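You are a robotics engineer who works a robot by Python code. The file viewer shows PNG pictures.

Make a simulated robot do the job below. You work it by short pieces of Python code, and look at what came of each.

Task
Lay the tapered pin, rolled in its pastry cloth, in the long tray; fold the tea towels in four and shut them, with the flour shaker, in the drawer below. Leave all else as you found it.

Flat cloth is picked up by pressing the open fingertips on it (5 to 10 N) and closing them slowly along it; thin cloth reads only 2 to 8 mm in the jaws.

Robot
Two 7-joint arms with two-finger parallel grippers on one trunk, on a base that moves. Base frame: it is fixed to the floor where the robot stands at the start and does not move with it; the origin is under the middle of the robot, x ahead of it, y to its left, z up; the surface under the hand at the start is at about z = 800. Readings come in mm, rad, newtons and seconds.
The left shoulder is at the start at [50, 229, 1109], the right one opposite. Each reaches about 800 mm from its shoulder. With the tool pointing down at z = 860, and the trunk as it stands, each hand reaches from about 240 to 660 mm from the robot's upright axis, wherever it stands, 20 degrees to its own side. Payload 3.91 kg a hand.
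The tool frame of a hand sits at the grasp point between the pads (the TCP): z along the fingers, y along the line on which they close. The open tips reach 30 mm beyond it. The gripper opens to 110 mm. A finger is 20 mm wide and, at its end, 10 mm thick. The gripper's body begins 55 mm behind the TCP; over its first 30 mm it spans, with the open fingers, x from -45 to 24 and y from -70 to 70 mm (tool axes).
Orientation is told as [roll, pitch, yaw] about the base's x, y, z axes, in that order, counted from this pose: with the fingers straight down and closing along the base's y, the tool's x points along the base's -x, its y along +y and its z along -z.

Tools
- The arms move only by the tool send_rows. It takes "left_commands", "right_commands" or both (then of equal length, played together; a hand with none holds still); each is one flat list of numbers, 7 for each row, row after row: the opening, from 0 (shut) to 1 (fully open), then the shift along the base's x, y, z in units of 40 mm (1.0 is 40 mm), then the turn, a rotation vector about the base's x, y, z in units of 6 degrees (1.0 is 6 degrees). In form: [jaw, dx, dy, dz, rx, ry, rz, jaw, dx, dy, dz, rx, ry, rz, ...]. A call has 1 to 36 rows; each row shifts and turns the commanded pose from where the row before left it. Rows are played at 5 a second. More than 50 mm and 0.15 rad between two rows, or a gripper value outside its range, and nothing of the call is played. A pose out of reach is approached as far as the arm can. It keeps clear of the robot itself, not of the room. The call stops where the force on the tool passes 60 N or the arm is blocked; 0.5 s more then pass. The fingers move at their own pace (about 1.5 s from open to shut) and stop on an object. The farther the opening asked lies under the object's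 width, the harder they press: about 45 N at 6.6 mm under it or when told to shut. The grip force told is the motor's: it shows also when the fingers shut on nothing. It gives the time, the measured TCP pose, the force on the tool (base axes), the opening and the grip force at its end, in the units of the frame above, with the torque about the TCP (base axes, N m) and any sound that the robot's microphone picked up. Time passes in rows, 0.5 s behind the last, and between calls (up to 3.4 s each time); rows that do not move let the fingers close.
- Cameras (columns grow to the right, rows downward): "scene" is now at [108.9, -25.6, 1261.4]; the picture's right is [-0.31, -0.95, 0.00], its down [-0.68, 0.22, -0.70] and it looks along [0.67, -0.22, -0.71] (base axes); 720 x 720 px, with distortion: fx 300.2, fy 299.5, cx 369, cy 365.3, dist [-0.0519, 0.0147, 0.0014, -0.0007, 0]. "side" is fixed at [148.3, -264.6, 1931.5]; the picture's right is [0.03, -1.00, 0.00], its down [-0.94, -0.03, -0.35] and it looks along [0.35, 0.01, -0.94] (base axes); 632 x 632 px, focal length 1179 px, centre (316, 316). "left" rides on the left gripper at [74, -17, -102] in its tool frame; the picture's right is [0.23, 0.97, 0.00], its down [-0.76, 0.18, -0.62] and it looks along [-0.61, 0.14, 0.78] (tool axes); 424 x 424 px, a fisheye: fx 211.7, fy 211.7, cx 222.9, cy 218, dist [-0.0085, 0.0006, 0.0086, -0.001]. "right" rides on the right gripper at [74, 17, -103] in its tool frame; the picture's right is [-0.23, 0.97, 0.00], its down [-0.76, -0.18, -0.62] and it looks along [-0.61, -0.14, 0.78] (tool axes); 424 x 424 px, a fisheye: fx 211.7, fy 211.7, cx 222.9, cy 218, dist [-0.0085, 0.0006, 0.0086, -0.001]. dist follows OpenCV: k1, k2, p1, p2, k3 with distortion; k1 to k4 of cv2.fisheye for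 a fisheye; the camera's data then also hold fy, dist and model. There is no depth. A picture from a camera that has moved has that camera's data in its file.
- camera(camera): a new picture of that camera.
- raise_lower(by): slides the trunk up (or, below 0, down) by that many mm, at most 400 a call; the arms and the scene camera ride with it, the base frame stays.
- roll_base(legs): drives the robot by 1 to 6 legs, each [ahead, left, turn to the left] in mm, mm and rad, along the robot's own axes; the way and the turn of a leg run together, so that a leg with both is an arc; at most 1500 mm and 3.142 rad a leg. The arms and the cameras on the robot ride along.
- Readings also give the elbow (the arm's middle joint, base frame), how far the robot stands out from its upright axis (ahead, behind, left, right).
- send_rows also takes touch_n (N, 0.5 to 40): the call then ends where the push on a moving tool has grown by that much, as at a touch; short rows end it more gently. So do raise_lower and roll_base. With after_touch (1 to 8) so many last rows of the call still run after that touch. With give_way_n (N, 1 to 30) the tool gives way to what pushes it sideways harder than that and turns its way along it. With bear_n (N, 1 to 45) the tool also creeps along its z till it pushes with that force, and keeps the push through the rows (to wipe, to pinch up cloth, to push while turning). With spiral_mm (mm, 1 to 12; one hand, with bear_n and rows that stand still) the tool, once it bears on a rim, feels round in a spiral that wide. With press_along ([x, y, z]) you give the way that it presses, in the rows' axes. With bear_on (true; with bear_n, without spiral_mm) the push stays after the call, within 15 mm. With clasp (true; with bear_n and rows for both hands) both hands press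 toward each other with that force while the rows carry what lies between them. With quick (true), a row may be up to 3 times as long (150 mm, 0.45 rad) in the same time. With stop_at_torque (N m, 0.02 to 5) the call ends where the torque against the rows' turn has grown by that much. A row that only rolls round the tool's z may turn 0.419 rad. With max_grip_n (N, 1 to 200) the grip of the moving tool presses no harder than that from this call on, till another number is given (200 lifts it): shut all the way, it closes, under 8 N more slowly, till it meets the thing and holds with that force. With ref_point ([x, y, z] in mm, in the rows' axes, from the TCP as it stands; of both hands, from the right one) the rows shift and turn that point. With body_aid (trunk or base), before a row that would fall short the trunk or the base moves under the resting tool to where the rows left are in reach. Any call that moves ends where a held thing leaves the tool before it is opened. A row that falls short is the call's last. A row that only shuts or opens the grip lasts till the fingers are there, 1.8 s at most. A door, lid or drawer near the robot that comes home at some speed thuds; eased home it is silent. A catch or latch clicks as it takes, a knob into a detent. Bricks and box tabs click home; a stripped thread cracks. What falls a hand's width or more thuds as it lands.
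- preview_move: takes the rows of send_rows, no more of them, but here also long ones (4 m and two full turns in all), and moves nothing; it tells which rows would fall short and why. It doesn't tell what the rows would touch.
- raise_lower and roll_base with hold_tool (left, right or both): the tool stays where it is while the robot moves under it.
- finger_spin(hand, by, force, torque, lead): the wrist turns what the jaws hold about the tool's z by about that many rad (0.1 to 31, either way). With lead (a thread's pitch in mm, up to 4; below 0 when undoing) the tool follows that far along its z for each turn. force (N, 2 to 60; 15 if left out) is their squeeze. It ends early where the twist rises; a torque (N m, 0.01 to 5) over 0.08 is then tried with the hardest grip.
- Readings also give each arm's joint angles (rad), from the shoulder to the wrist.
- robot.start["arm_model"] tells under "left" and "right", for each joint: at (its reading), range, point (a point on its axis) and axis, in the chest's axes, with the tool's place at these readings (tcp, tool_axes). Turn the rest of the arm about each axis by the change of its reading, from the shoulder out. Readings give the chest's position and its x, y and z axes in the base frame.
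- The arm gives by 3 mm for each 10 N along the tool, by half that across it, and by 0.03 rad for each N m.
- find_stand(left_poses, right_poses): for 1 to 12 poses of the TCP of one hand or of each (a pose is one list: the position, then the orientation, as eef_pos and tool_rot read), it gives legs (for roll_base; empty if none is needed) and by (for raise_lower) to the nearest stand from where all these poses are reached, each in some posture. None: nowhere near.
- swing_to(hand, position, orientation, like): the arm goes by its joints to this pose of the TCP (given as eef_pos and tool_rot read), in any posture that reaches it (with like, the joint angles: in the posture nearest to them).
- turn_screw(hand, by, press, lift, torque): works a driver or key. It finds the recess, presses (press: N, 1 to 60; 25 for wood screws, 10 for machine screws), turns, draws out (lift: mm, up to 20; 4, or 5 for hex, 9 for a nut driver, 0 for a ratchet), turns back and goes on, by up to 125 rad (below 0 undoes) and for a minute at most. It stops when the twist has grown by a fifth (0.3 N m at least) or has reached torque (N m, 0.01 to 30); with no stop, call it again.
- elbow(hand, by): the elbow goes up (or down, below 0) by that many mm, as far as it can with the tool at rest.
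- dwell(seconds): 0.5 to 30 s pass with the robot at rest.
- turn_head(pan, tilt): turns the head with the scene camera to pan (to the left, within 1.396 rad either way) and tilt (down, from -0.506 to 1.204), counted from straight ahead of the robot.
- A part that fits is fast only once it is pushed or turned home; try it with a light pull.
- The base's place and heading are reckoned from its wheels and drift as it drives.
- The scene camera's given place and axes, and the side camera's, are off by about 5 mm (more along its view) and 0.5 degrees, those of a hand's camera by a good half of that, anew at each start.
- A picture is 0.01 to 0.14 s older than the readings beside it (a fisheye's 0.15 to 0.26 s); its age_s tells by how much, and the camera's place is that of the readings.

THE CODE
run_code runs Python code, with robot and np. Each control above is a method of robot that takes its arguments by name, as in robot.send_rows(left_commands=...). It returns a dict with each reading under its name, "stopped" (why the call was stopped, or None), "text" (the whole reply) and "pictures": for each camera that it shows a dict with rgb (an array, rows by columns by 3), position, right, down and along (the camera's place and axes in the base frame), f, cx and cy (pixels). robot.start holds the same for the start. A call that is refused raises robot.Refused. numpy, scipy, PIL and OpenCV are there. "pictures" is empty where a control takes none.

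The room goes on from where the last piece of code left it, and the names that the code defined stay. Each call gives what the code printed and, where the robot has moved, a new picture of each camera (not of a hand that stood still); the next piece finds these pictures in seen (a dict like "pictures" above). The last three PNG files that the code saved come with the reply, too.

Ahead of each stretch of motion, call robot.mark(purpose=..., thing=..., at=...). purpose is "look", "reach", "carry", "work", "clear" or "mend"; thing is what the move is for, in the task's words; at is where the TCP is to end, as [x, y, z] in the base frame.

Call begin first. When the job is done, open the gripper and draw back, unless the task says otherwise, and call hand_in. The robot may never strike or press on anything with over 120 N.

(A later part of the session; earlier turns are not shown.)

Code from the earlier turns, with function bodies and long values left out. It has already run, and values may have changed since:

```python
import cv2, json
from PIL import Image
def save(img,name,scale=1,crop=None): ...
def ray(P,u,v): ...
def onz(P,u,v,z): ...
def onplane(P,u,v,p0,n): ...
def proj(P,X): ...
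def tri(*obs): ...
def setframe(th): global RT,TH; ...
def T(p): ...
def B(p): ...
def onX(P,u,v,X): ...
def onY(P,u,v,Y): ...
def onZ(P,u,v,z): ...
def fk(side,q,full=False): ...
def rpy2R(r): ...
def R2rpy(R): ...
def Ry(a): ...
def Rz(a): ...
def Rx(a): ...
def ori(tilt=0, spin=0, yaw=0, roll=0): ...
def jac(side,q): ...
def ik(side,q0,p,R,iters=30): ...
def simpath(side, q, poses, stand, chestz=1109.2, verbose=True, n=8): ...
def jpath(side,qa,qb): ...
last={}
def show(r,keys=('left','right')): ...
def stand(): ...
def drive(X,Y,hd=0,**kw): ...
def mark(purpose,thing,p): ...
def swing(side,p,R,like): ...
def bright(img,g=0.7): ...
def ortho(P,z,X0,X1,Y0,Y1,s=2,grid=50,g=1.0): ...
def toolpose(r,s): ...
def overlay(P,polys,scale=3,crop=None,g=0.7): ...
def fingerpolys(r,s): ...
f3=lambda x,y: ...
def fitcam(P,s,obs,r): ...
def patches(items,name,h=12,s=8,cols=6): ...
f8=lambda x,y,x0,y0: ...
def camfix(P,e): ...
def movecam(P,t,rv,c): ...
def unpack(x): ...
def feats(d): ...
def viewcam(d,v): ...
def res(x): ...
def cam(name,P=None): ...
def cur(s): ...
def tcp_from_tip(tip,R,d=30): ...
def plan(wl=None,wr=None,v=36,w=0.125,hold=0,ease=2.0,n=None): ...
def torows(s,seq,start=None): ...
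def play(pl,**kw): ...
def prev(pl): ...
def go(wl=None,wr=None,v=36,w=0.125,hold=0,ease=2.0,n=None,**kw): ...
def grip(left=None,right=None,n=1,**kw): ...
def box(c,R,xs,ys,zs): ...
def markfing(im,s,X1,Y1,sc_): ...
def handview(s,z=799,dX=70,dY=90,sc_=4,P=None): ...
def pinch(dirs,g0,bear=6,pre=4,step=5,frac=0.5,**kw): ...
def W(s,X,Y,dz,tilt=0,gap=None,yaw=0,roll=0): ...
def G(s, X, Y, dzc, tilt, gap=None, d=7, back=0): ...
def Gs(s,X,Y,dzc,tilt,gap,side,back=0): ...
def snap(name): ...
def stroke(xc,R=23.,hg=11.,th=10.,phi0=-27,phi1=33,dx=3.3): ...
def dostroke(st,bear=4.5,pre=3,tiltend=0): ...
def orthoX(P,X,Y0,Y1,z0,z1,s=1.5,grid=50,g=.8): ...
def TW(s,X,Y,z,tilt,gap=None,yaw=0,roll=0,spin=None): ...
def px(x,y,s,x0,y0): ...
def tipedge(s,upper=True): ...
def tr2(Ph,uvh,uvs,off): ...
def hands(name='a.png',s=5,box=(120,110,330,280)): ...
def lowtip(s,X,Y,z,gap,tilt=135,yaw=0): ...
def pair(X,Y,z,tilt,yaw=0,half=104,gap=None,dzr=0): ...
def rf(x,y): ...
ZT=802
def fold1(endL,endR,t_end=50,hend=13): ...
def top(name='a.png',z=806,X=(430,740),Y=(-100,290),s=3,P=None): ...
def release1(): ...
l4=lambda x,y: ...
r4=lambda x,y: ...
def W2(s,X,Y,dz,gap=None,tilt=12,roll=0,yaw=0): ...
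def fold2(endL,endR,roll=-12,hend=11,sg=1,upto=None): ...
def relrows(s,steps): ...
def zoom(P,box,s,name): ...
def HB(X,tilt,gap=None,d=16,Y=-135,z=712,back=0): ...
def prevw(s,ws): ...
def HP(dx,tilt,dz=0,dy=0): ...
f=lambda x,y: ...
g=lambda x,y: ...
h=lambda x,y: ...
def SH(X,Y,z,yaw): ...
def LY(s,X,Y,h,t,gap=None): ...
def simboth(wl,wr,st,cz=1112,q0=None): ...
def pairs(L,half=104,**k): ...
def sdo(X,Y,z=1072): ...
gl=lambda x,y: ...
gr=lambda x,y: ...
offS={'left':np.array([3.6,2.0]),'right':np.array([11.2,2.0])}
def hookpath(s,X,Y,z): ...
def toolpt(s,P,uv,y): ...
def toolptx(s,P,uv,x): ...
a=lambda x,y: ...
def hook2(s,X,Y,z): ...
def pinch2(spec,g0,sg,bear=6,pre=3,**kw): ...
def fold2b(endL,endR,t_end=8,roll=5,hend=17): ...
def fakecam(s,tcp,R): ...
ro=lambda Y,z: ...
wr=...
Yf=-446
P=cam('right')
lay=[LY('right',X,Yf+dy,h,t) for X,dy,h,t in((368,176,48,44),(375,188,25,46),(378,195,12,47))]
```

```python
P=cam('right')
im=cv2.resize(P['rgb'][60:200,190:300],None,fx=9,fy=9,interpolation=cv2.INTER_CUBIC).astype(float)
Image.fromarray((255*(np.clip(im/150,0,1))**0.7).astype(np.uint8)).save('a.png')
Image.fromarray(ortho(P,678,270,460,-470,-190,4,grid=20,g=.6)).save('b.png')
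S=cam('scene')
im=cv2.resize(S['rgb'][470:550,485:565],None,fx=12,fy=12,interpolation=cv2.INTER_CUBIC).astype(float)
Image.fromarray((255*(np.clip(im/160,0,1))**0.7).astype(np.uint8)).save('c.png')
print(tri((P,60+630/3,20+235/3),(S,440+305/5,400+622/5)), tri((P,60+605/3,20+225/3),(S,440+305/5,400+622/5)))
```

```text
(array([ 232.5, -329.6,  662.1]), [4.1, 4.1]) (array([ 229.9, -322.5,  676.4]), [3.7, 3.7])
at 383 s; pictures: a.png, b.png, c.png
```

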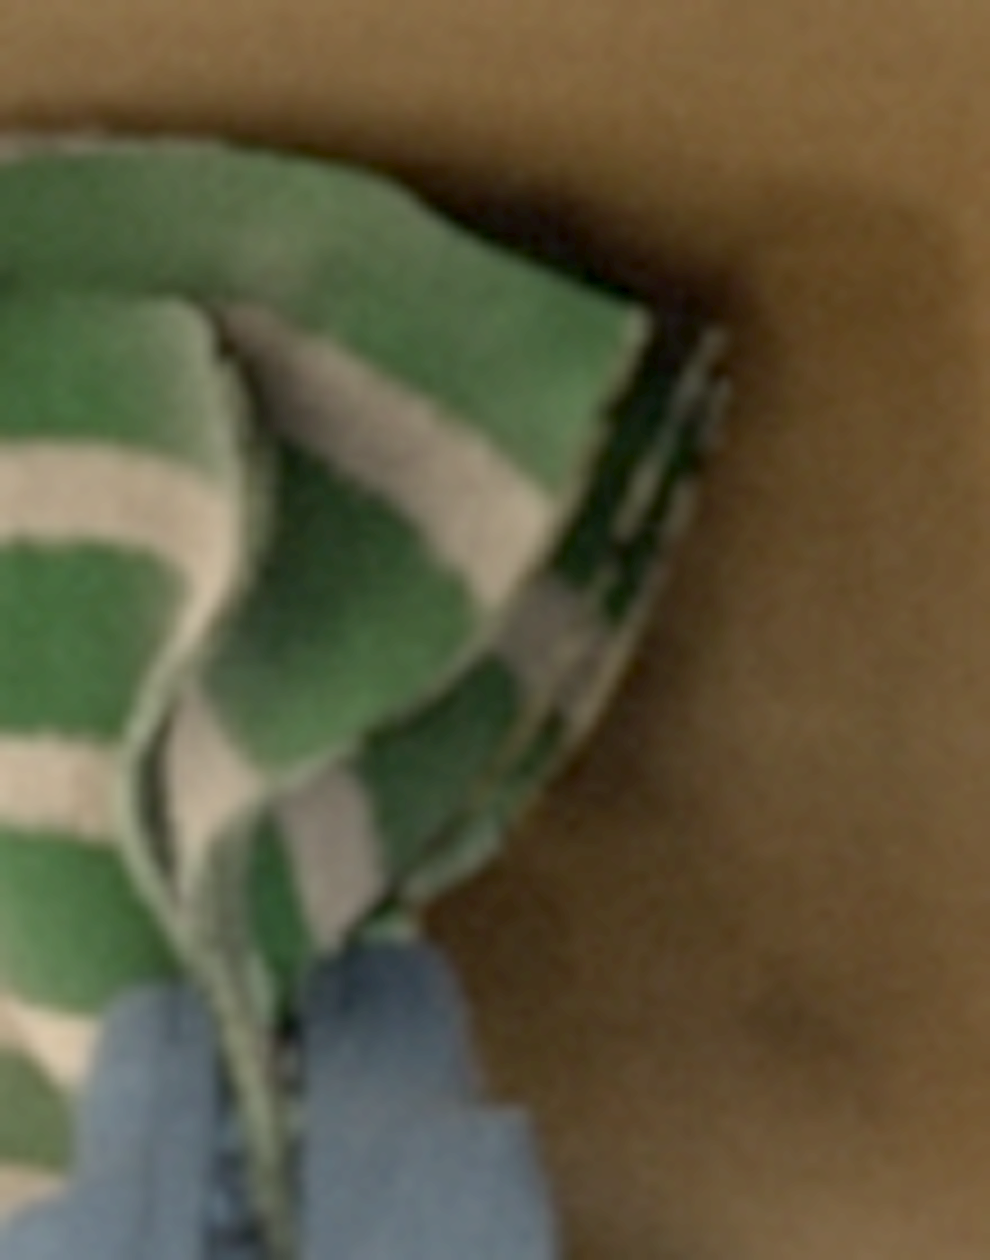

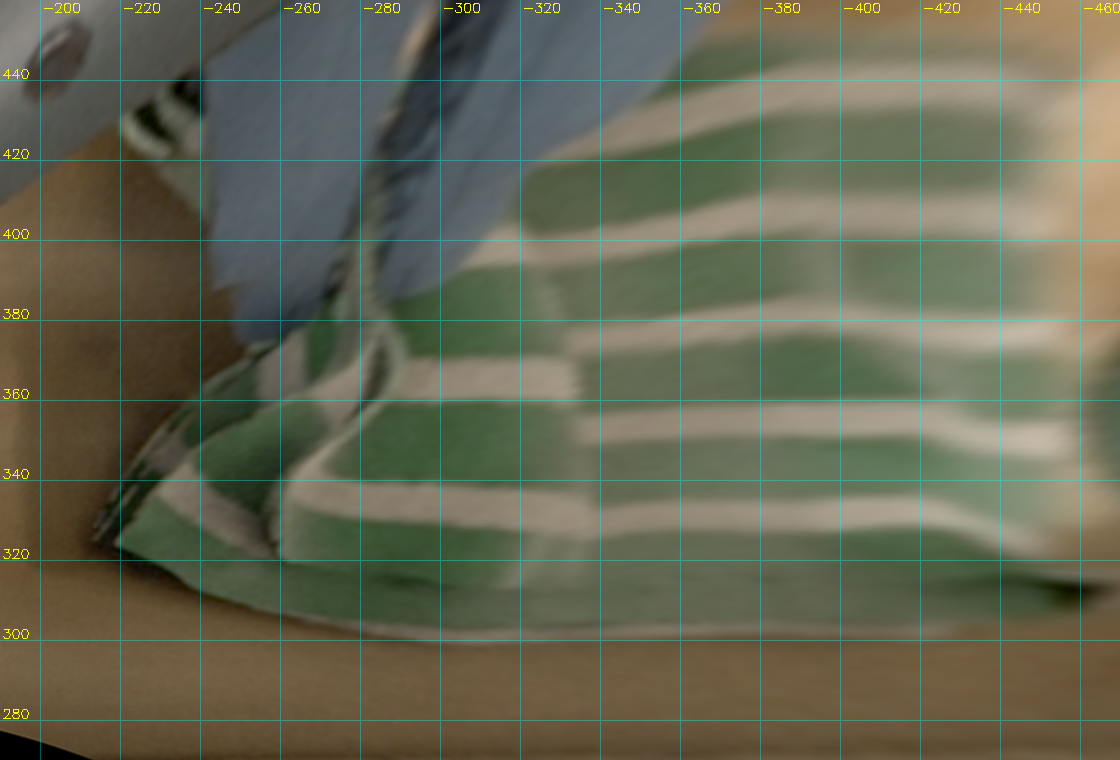

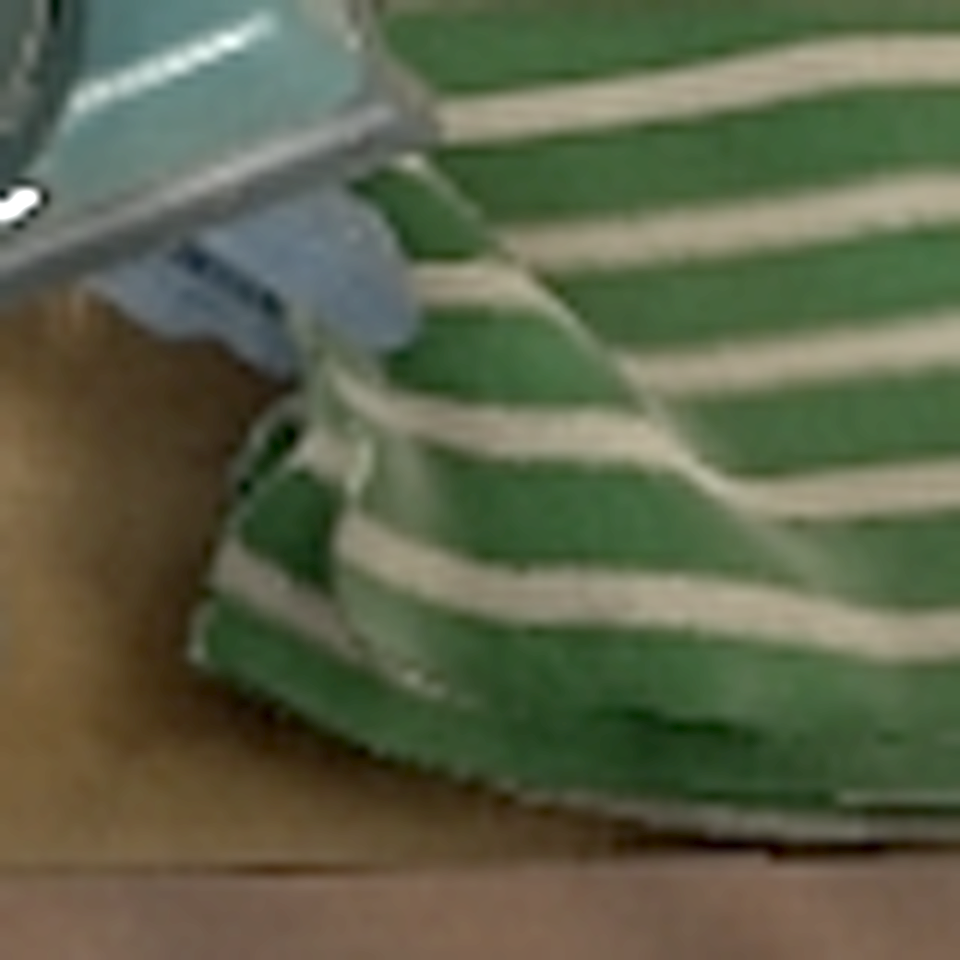

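```python
r=go(None,[TW('right',378,-245,686,48,None,yaw=-90)],v=5,ease=.5,touch_n=3)
p,R=cur('right'); up=R[:,1]*np.sign(R[2,1]); t=p+30*R[:,2]
mark('clear','green tea towel: let go in the drawer',TW('right',380,-170,850,40,36,yaw=-80)[0])
go(None,[(p+8*up+[0,0,1],R,20)],n=2,ease=.1,hold=1)
p,R=cur('right'); t=p+30*R[:,2]
r=go(None,[TW('right',378,t[1]+18,t[2]+8,48,22,yaw=-90),TW('right',378,t[1]+40,t[2]+26,46,24,yaw=-90),TW('right',378,t[1]+60,790,38,30,yaw=-90),TW('right',385,-165,860,34,36,yaw=-82)],v=15,ease=2)
for c in ['side','right','left','scene']: snap(c)
P=cam('right'); Image.fromarray(ortho(P,678,270,470,-480,-190,4,grid=20,g=.6)).save('a.png')
zoom(cam('scene'),(460,430,700,560),5,'c.png')
```

```text
t 384.7 stopped: stopped in row 3 (right hand): the force on the tool changed by as much as was asked; the commanded pose now lies on the row's line, as far along as the tool got
right tcp [ 378.1 -224.3  710.3] tip [ 378.  -246.4  690.1] z [-0.0, -0.74, -0.67] F [ 0.2 -0.2  2.7] gap 4.4 grip 28.7 q [1.15, 0.51, -1.95, 1.65, 0.93, -1.87, 1.36] elb [ 303. -330.  994.]
  >> right joints allow a turn about the tool's z of: [1.745, -4.538]
  >> stopped in row 3 (right hand): the force on the tool changed by as much as was asked; the commanded pose now lies on the row's line, as far along as the tool got
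t 385.3 stopped: None
right tcp [ 378.  -229.8  715.8] tip [ 377.9 -252.   695.6] z [-0.0, -0.74, -0.67] F [0.2 0.2 0.2] gap 20.4 grip 0.1 q [1.16, 0.54, -1.95, 1.68, 0.93, -1.88, 1.35] elb [ 301. -336.  998.]
  >> right joints allow a turn about the tool's z of: [1.745, -4.538]
t 389.4 stopped: None
right tcp [ 382.7 -149.7  884.6] tip [ 385.  -166.3  859.7] z [0.08, -0.55, -0.83] F [ 0.2 -0.2  0.3] gap 36.3 grip 0.1 q [1.74, 0.48, -2.0, 2.02, 1.45, -1.77, 1.39] elb [ 332. -322. 1154.]
  >> right joints allow a turn about the tool's z of: [1.571, -4.363]
at 389 s; pictures: scene, right, side, a.png, c.png
```

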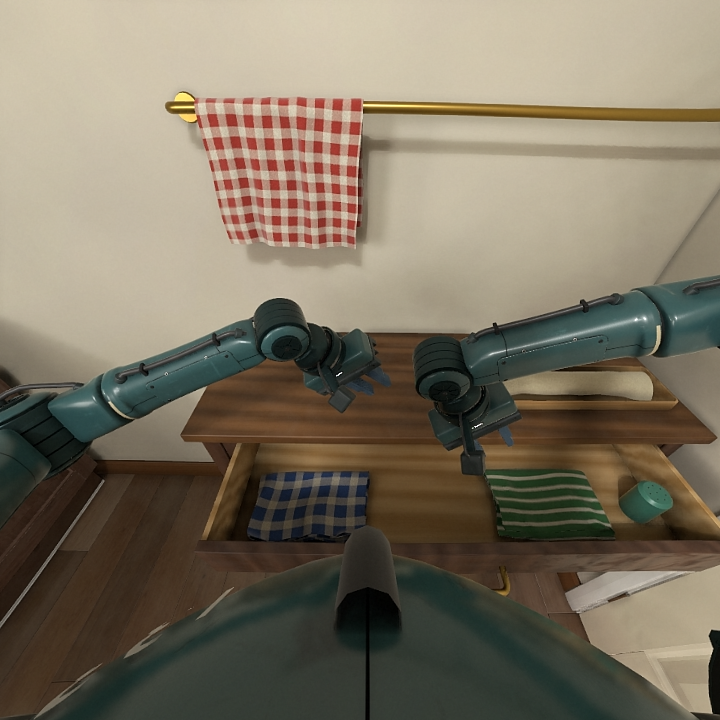

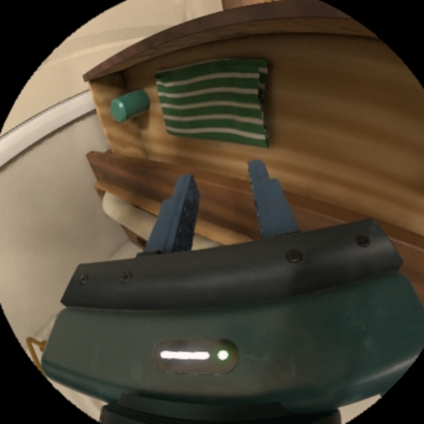

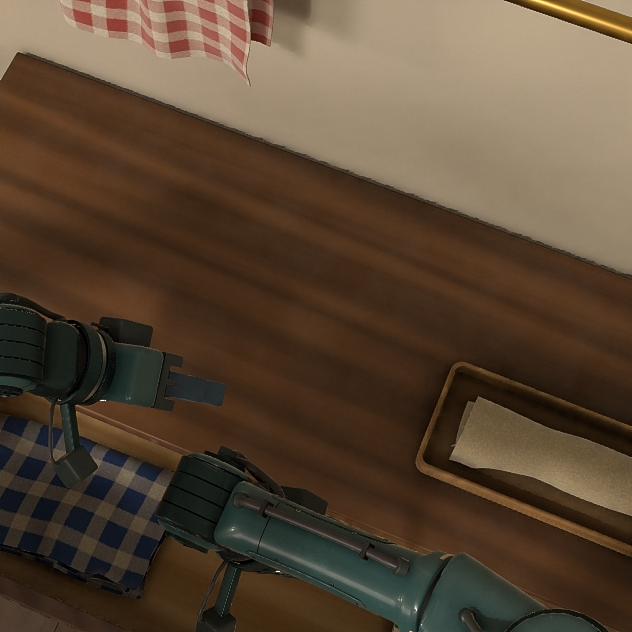

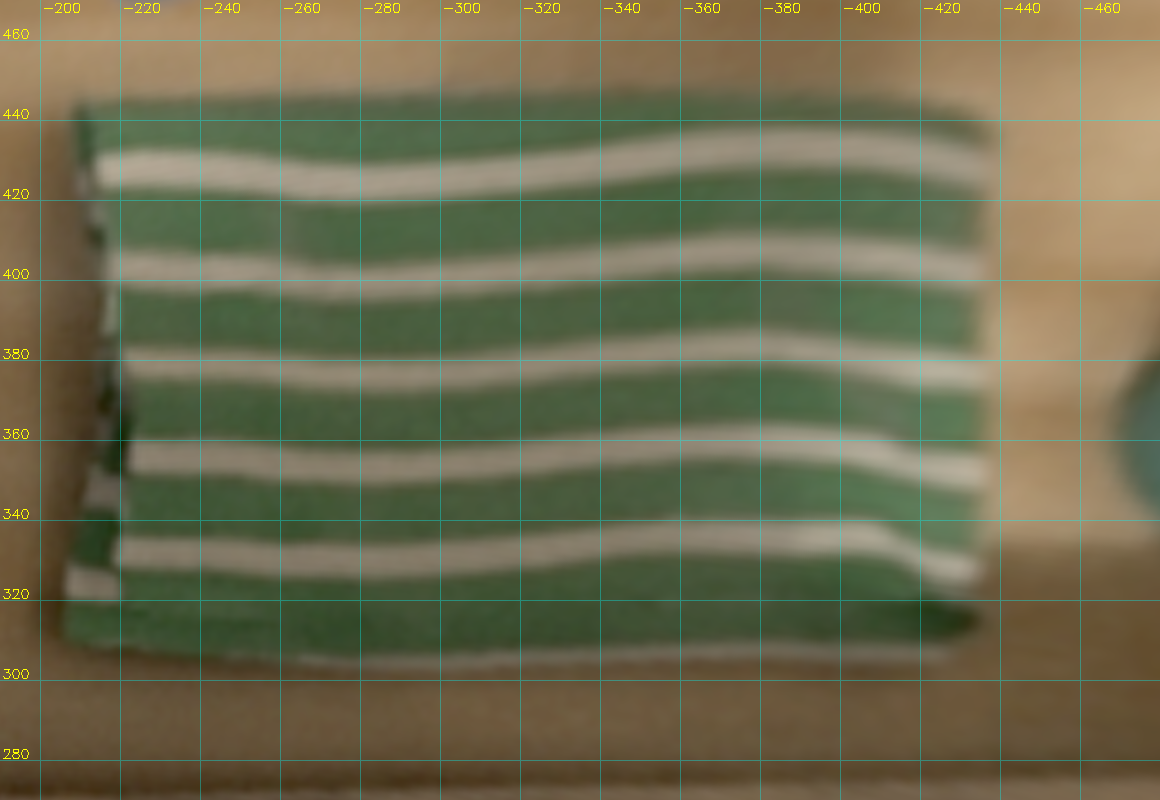

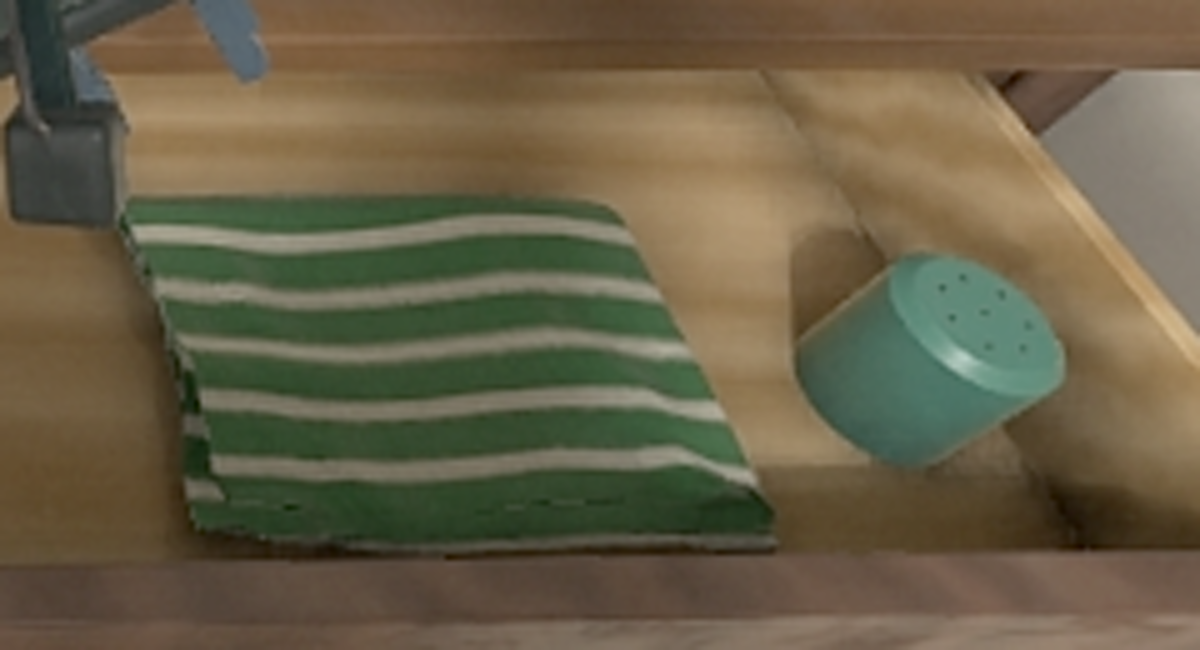

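```python
S=cam('scene'); Sd=cam('side')
print('floor pts',onZ(S,103,480,0).round(),onZ(S,2,592,0).round(),onZ(S,150,474,0).round())
zoom(S,(0,330,200,620),4,'a.png')
zoom(S,(150,80,400,280),5,'b.png')
zoom(Sd,(40,0,300,110),5,'c.png')
print(last['text'])
print(offS)
```

```text
floor pts [ 751. 1246.    0.] [ 337. 1319.    0.] [ 785. 1042.    0.]
time: 389.4
left_eef_pos: [452.8, -136.7, 927.7]
left_tool_rot: [-0.686, -0.248, -0.157]
left_ft_force: [0.7, -0.2, 0.4]
left_ft_torque: [0.08, 0.07, -0.06]
left_finger_gap: 25.5
left_finger_force: 0.1
left_joint angles: [1.121, 0.545, -1.18, 1.899, 1.136, -1.105, 1.353]
left_elbow: [421.0, 280.2, 1002.0]
right_eef_pos: [307.0, -273.2, 884.6]
right_tool_rot: [-0.591, -0.002, -0.218]
right_ft_force: [0.1, -0.2, 0.3]
right_ft_torque: [0.05, 0.0, -0.01]
right_finger_gap: 36.3
right_finger_force: 0.1
right_joint angles: [1.74, 0.483, -2.002, 2.019, 1.445, -1.772, 1.388]
right_elbow: [199.9, -416.9, 1154.0]
right joints allow a turn about the tool's z of: [1.571, -4.363]
trunk travel left (down, up): [-334.0, 169.0]
robot x, y, heading: [14.3, 29.7, -0.345]
stands out: [500.0, 300.0, 440.0, 430.0]
chest position: [11.1, 31.7, 1115.0]
chest axes: [[0.9398, -0.3416, 0.0], [0.3416, 0.9398, 0.0], [0.0, 0.0, 1.0]]
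head pan, tilt: [0.0, 0.723]
{'left': array([3.6, 2. ]), 'right': array([11.2,  2. ])}
at 389 s; pictures: a.png, b.png, c.png
```

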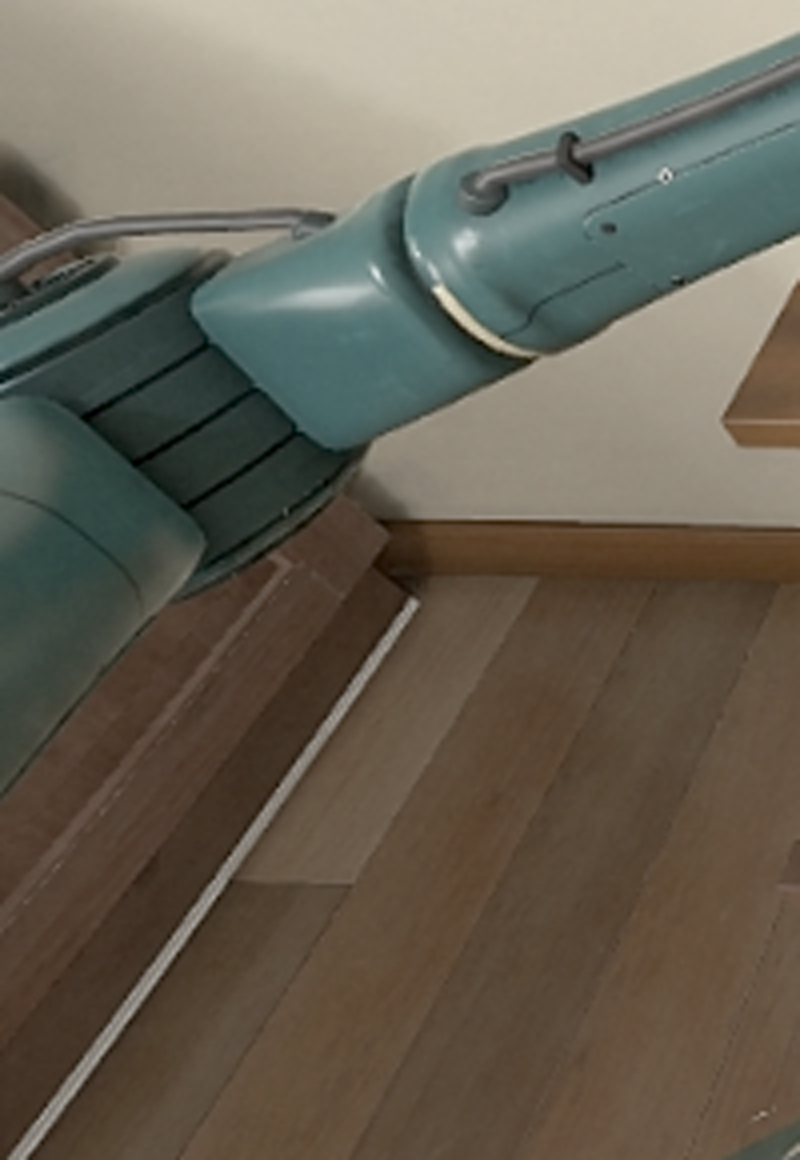

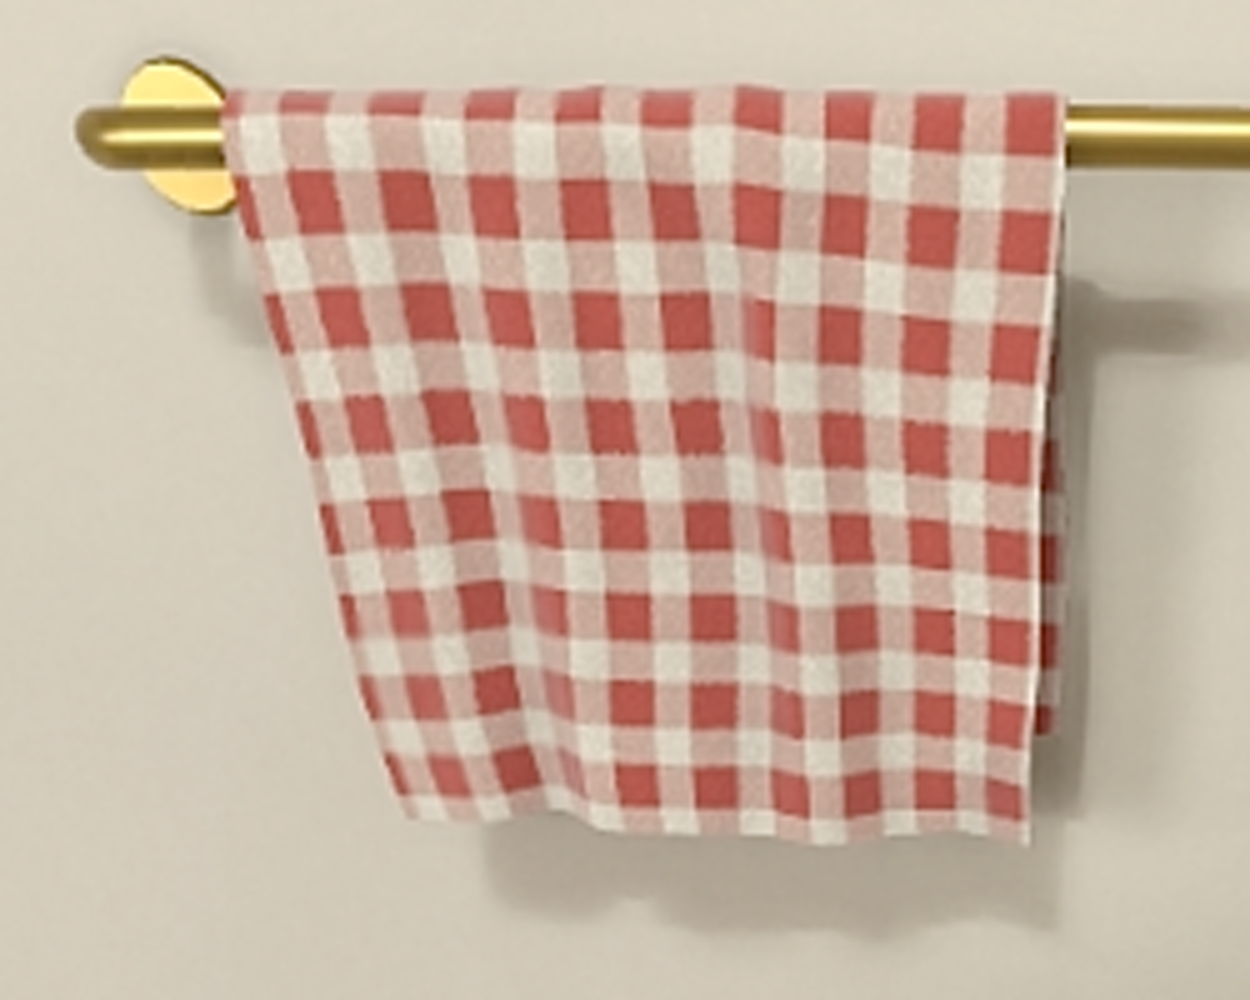

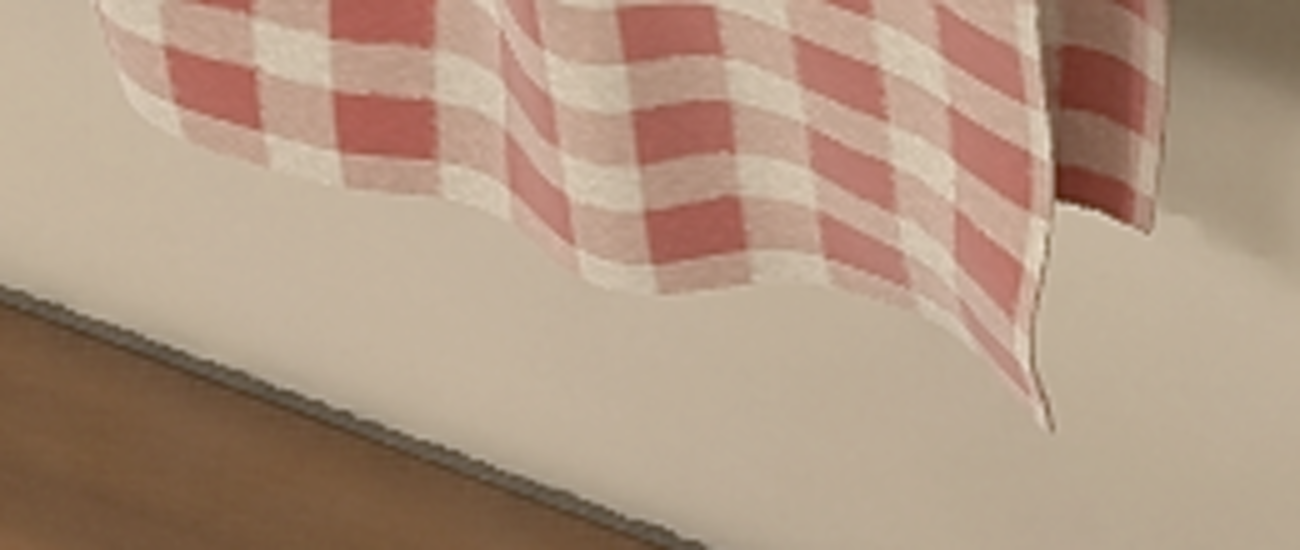

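```python
S=cam('scene'); Sd=cam('side')
Image.fromarray(orthoX(S,712,20,350,1030,1310,3.5,20)).save('a.png')
Image.fromarray(orthoX(Sd,712,20,350,1020,1140,3.5,20)).save('b.png')
# hem points: (scene zoom px, side zoom px)
pts={'rc':((1030,845),(1052,432)),'r1':((975,832),(985,365)),'r2':((925,834),(912,303)),'r3':((885,838),(828,286)),'r4':((845,845),(752,282)),'r5':((808,842),(660,294)),'r6':((775,836),(582,275))}
for k,(a,b) in pts.items():
    X,e=tri((S,150+a[0]/5,80+a[1]/5),(Sd,40+b[0]/5,b[1]/5)); print(k,T(X).round(),e)
X,e=tri((S,150+1058/5,80+737/5),(Sd,40+1150/5,232/5)); print('back',T(X).round(),e)
```

```text
rc [ 707.   56. 1059.] [1.2, 1.2]
r1 [ 714.   75. 1060.] [4.6, 4.6]
r2 [ 724.   95. 1056.] [6.1, 6.1]
r3 [ 722.  111. 1055.] [6.6, 6.6]
r4 [ 719.  125. 1053.] [8.0, 8.0]
r5 [ 708.  138. 1058.] [8.4, 8.4]
r6 [ 704.  150. 1062.] [8.1, 8.1]
back [ 729.   46. 1094.] [0.7, 0.7]
at 389 s; pictures: a.png, b.png
```

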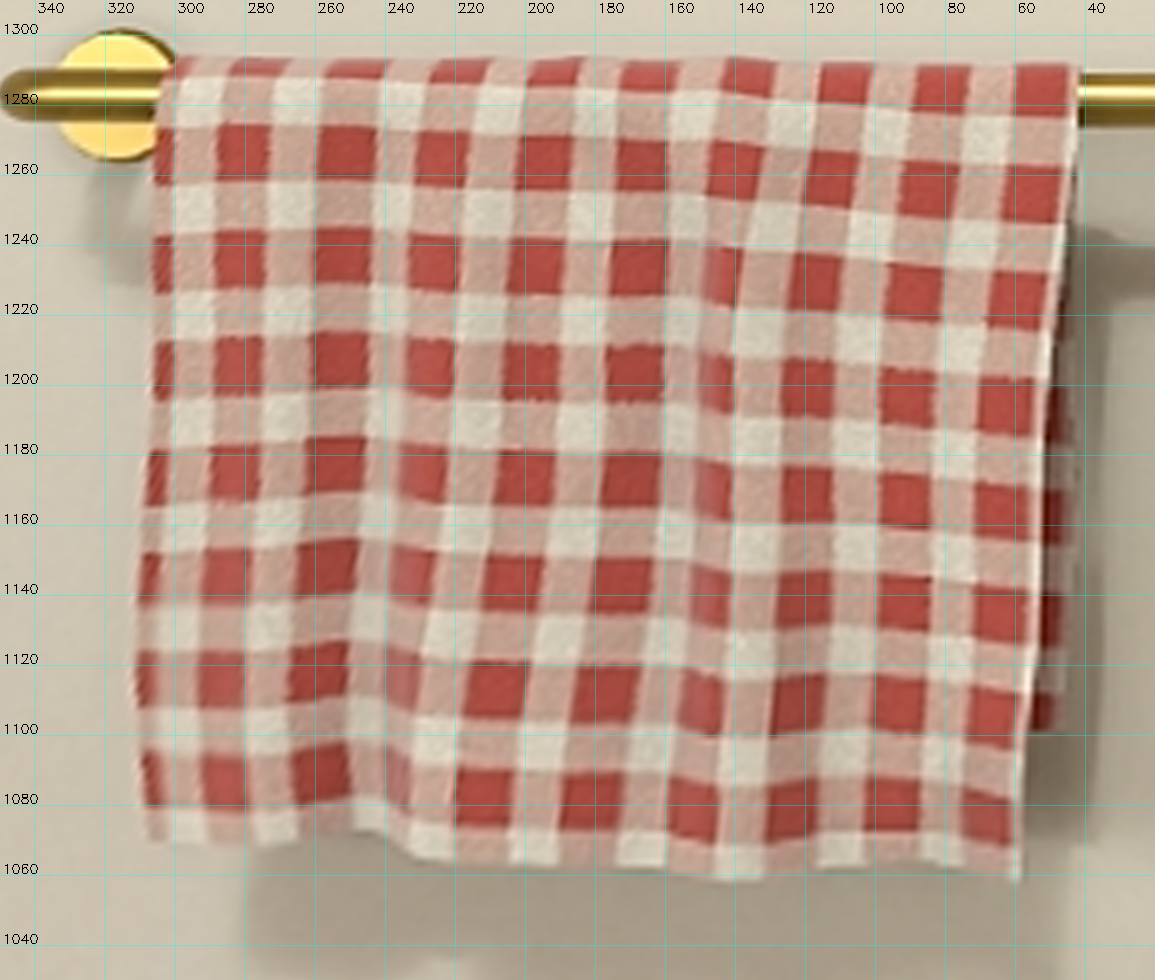

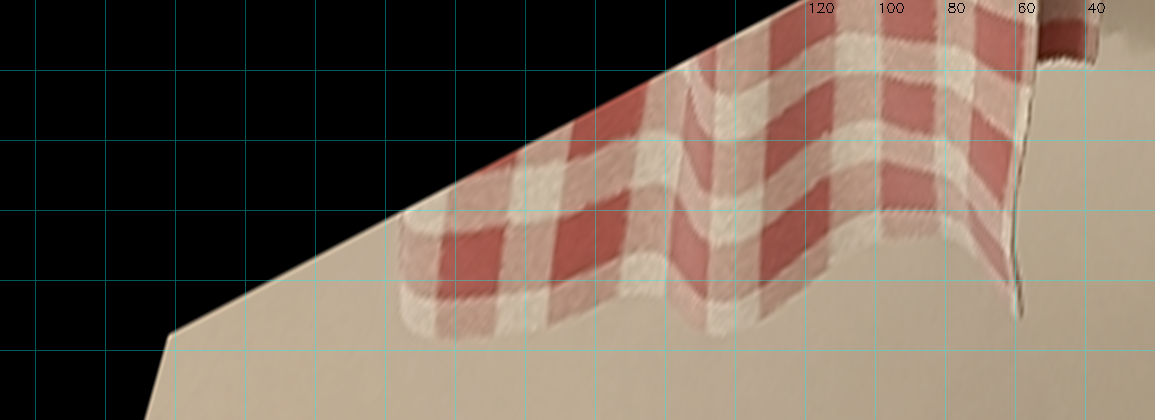

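```python
st=(55,140,0)
d=np.array([55-stand()[0],140-stand()[1],0])
wl=[TW('left',560,210,935,48,30,yaw=-25,spin=-45),TW('left',610,262,990,90,36,yaw=-6,spin=-82),TW('left',655,279,1046,128,36)]
wr=[TW('right',510,0,905,50,36,yaw=-45),TW('right',595,62,980,90,36,yaw=-10),TW('right',655,84,1036,128,36)]
L=[(700,182,1062,135),(680,182,1130,135),(635,178,1240,134),(605,168,1420,130),(592,158,1615,126),(560,150,1660,130),(535,140,1672,130),(548,125,1590,108),(555,108,1440,75),(490,96,1315,48),(460,92,1262,38)]
a,b=pairs(L,half=100,dzr=-4)
LD=[(465,90,ZT+440,38),(497,90,ZT+400,39),(587,90,ZT+314,43),(672,90,ZT+228,47),(689,90,ZT+199,48),(618,90,ZT+155,50),(518,90,ZT+58,50),(478,90,ZT+13,50)]
a2,b2=pairs(LD,half=104,dzr=-4)
o=simboth(wl+a+a2,wr+b+b2,st)
```

```text
left
[540. 219. 955.] q [1.41, 0.77, -1.5, 2.17, 0.73, -1.15, 0.32] err 0.0 jump 0.13 elbow [ 339.  571. 1076.] wrist [ 412.  279. 1082.]
[580. 265. 990.] q [1.31, 0.78, -1.73, 2.16, -0.39, -1.32, 0.32] err 0.0 jump 0.14 elbow [ 330.  574. 1049.] wrist [391. 285. 990.]
[ 631.  279. 1028.] q [1.23, 0.6, -1.77, 1.68, -1.1, -1.49, 0.52] err 0.0 jump 0.10 elbow [ 354.  529. 1019.] wrist [482. 279. 911.]
[ 679.  282. 1041.] q [1.22, 0.5, -1.71, 1.4, -1.21, -1.43, 0.68] err 0.0 jump 0.04 elbow [ 368.  501. 1013.] wrist [544. 282. 907.]
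[ 659.  282. 1109.] q [1.29, 0.6, -1.62, 1.62, -1.14, -1.36, 0.52] err 0.0 jump 0.03 elbow [ 362.  527. 1038.] wrist [524. 282. 975.]
[ 613.  278. 1219.] q [1.44, 0.7, -1.49, 1.92, -0.89, -1.3, 0.23] err 0.0 jump 0.05 elbow [ 354.  552. 1081.] wrist [ 477.  278. 1087.]
[ 582.  268. 1401.] q [1.8, 0.64, -1.29, 1.91, -0.31, -1.2, -0.12] err 0.0 jump 0.07 elbow [ 357.  539. 1176.] wrist [ 437.  268. 1279.]
[ 568.  258. 1597.] q [2.2, 0.4, -1.17, 1.37, 0.18, -1.01, -0.47] err 0.0 jump 0.10 elbow [ 337.  473. 1290.] wrist [ 414.  258. 1486.]
[ 537.  250. 1641.] q [2.27, 0.35, -1.14, 1.29, 0.17, -0.98, -0.5] err 0.0 jump 0.01 elbow [ 327.  457. 1310.] wrist [ 392.  250. 1519.]
[ 512.  240. 1653.] q [2.31, 0.32, -1.11, 1.3, 0.2, -1.03, -0.54] err 0.0 jump 0.01 elbow [ 321.  450. 1320.] wrist [ 367.  240. 1531.]
[ 519.  225. 1581.] q [2.3, 0.31, -1.07, 1.39, 0.52, -1.36, -0.66] err 0.0 jump 0.05 elbow [ 322.  447. 1320.] wrist [ 339.  225. 1522.]
[ 526.  208. 1448.] q [2.24, 0.29, -1.06, 1.47, 0.92, -1.76, -0.62] err 0.0 jump 0.06 elbow [ 336.  441. 1307.] wrist [ 343.  208. 1497.]
[ 468.  196. 1335.] q [2.24, 0.33, -1.13, 1.62, 1.42, -1.96, -0.34] err 0.0 jump 0.07 elbow [ 334.  452. 1305.] wrist [ 327.  196. 1462.]
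[ 442.  192. 1286.] q [2.32, 0.39, -1.29, 1.72, 1.7, -1.86, -0.21] err 0.0 jump 0.04 elbow [ 317.  468. 1316.] wrist [ 325.  192. 1435.]
[ 447.  194. 1266.] q [2.37, 0.43, -1.41, 1.78, 1.74, -1.75, -0.19] err 0.0 jump 0.02 elbow [ 305.  479. 1322.] wrist [ 330.  194. 1415.]
[ 478.  194. 1225.] q [2.33, 0.45, -1.53, 1.83, 1.66, -1.63, -0.18] err 0.0 jump 0.02 elbow [ 313.  485. 1311.] wrist [ 359.  194. 1373.]
[ 567.  194. 1138.] q [2.15, 0.43, -1.71, 1.8, 1.37, -1.41, -0.17] err 0.0 jump 0.04 elbow [ 349.  481. 1268.] wrist [ 437.  194. 1277.]
[ 650.  194. 1050.] q [1.94, 0.37, -1.83, 1.63, 1.09, -1.2, -0.17] err 0.0 jump 0.04 elbow [ 383.  464. 1214.] wrist [ 511.  194. 1180.]
[ 667.  194. 1021.] q [1.86, 0.36, -1.84, 1.58, 1.0, -1.16, -0.15] err 0.0 jump 0.01 elbow [ 391.  460. 1192.] wrist [ 526.  194. 1148.]
[595. 194. 976.] q [1.8, 0.42, -1.87, 1.9, 0.8, -1.3, 0.11] err 0.0 jump 0.04 elbow [ 389.  479. 1173.] wrist [ 450.  194. 1098.]
[495. 194. 879.] q [1.6, 0.39, -2.0, 2.17, 0.5, -1.52, 0.43] err 0.0 jump 0.04 elbow [ 399.  469. 1111.] wrist [ 350.  194. 1001.]
[455. 194. 834.] q [1.46, 0.34, -2.08, 2.21, 0.36, -1.62, 0.53] err 0.0 jump 0.02 elbow [ 400.  457. 1070.] wrist [310. 194. 956.]
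right
[494.  16. 924.] q [1.92, 0.2, -2.13, 2.02, 1.2, -1.72, 1.01] err 0.0 jump 0.05 elbow [ 397. -135. 1208.] wrist [ 391.  119. 1046.]
[565.  67. 980.] q [2.02, -0.04, -2.49, 2.02, 0.45, -1.77, 1.03] err 0.0 jump 0.11 elbow [ 391.  -65. 1231.] wrist [378. 100. 980.]
[ 631.   84. 1018.] q [1.72, 0.02, -2.55, 1.54, -0.32, -1.96, 0.92] err 0.0 jump 0.11 elbow [ 414.  -84. 1141.] wrist [482.  84. 901.]
[ 679.   82. 1037.] q [1.57, 0.1, -2.34, 1.26, -0.61, -1.78, 0.84] err 0.0 jump 0.04 elbow [ 415. -107. 1097.] wrist [544.  82. 902.]
[ 659.   82. 1105.] q [1.64, 0.25, -2.14, 1.5, -0.72, -1.71, 0.64] err 0.0 jump 0.03 elbow [ 409. -150. 1123.] wrist [524.  82. 970.]
[ 613.   78. 1215.] q [1.8, 0.41, -1.93, 1.81, -0.65, -1.62, 0.38] err 0.0 jump 0.05 elbow [ 391. -196. 1171.] wrist [ 477.   78. 1083.]
[ 582.   68. 1397.] q [2.09, 0.5, -1.65, 1.84, -0.22, -1.36, 0.12] err 0.0 jump 0.06 elbow [ 350. -219. 1251.] wrist [ 436.   68. 1275.]
[ 568.   58. 1593.] q [2.38, 0.36, -1.46, 1.34, 0.25, -1.01, -0.24] err 0.0 jump 0.09 elbow [ 309. -178. 1328.] wrist [ 414.   58. 1482.]
[ 537.   50. 1637.] q [2.42, 0.35, -1.4, 1.28, 0.25, -0.98, -0.3] err 0.0 jump 0.01 elbow [ 299. -176. 1338.] wrist [ 391.   50. 1515.]
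[ 512.   40. 1649.] q [2.44, 0.37, -1.35, 1.32, 0.29, -1.01, -0.38] err 0.0 jump 0.01 elbow [ 293. -184. 1341.] wrist [ 366.   40. 1527.]
[ 519.   25. 1577.] q [2.43, 0.45, -1.28, 1.46, 0.68, -1.27, -0.56] err 0.0 jump 0.05 elbow [ 290. -206. 1333.] wrist [ 339.   25. 1518.]
[ 526.    8. 1444.] q [2.35, 0.52, -1.24, 1.57, 1.12, -1.61, -0.61] err 0.0 jump 0.06 elbow [ 298. -228. 1312.] wrist [ 342.    8. 1493.]
[ 468.   -4. 1331.] q [2.34, 0.63, -1.27, 1.76, 1.57, -1.83, -0.45] err 0.0 jump 0.06 elbow [ 288. -256. 1299.] wrist [ 327.   -4. 1458.]
[ 442.   -8. 1282.] q [2.38, 0.69, -1.38, 1.86, 1.77, -1.81, -0.37] err 0.0 jump 0.03 elbow [ 275. -272. 1297.] wrist [ 325.   -8. 1431.]
[ 447.  -14. 1262.] q [2.41, 0.74, -1.46, 1.92, 1.77, -1.74, -0.36] err 0.0 jump 0.01 elbow [ 266. -283. 1293.] wrist [ 330.  -14. 1411.]
[ 478.  -14. 1221.] q [2.35, 0.76, -1.55, 1.98, 1.67, -1.62, -0.35] err 0.0 jump 0.02 elbow [ 275. -288. 1279.] wrist [ 359.  -14. 1369.]
[ 567.  -14. 1134.] q [2.13, 0.74, -1.7, 1.95, 1.34, -1.38, -0.34] err 0.0 jump 0.04 elbow [ 311. -285. 1238.] wrist [ 437.  -14. 1273.]
[ 650.  -14. 1046.] q [1.91, 0.67, -1.8, 1.77, 1.05, -1.16, -0.31] err 0.0 jump 0.04 elbow [ 348. -266. 1192.] wrist [ 511.  -14. 1176.]
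[ 667.  -14. 1017.] q [1.82, 0.65, -1.8, 1.72, 0.96, -1.11, -0.3] err 0.0 jump 0.01 elbow [ 357. -261. 1172.] wrist [ 526.  -14. 1144.]
[595. -14. 972.] q [1.74, 0.76, -1.83, 2.04, 0.73, -1.22, -0.06] err 0.0 jump 0.04 elbow [ 340. -289. 1147.] wrist [ 449.  -14. 1094.]
[495. -14. 875.] q [1.48, 0.81, -1.95, 2.32, 0.33, -1.4, 0.21] err 0.0 jump 0.06 elbow [ 331. -301. 1085.] wrist [349. -14. 997.]
[455. -14. 830.] q [1.31, 0.8, -2.0, 2.36, 0.12, -1.47, 0.28] err 0.0 jump 0.03 elbow [ 323. -300. 1045.] wrist [309. -14. 952.]
at 389 s; pictures: none, as the robot has not moved
```

```python
mark('reach','red tea towel: its front hem on the rail',TW('right',655,84,1036,128,36)[0])
show(drive(55,155,0)); print(stand())
wl=[TW('left',560,215,935,48,30,yaw=-22,spin=-45),TW('left',610,262,990,90,36,yaw=-6,spin=-82),TW('left',655,279,1046,128,36)]
wr=[TW('right',490,-30,900,48,36,yaw=-36),TW('right',595,52,978,90,36,yaw=-6),TW('right',655,84,1034,128,36)]
prevw('left',wl); prevw('right',wr)
r=go(wl,wr,v=22,w=0.1,ease=3)
for c in ['side','right','left','scene']: snap(c)
zoom(cam('left'),(60,0,380,280),3,'a.png')
zoom(cam('right'),(60,0,380,280),3,'b.png')
zoom(cam('scene'),(230,180,540,360),4,'c.png')
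```

```text
t 391.2 stopped: None
left tcp [524.2 145.2 927.6] tip [533.4 127.6 905.1] z [0.31, -0.59, -0.75] F [0.9 0.2 0.7] gap 25.5 grip 0.0 q [1.12, 0.55, -1.18, 1.9, 1.14, -1.1, 1.35] elb [ 352.  527. 1002.]
right tcp [433.2 -32.2 884.8] tip [435.4 -48.8 859.9] z [0.07, -0.55, -0.83] F [-0.  -0.2  0.7] gap 36.3 grip 0.1 q [1.74, 0.48, -2.0, 2.02, 1.45, -1.77, 1.39] elb [ 382. -203. 1154.]
(np.float64(50.78796346173086), np.float64(155.26375226500835), np.float64(-0.097297506657306))
every row is in reach
every row is in reach
t 398.7 stopped: None
left tcp [ 631.5  279.2 1027. ] tip [ 655.1  279.3 1045.5] z [0.79, 0.0, 0.62] F [0.2 0.2 1. ] gap 35.5 grip 0.1 q [1.31, 0.54, -1.89, 1.64, -1.03, -1.57, 0.56] elb [ 367.  525. 1039.]
right tcp [ 632.1   84.6 1015.2] tip [ 655.7   84.5 1033.7] z [0.79, -0.0, 0.62] F [-0.5 -0.2 -0.2] gap 36.3 grip 0.1 q [1.53, 0.23, -2.26, 1.53, -0.68, -1.82, 0.7] elb [ 406. -132. 1091.]
  >> left joints allow a turn about the tool's z of: [3.84, -2.618]
  >> right joints allow a turn about the tool's z of: [2.618, -3.84]
at 399 s; pictures: scene, right, left, side, a.png, b.png, c.png
```

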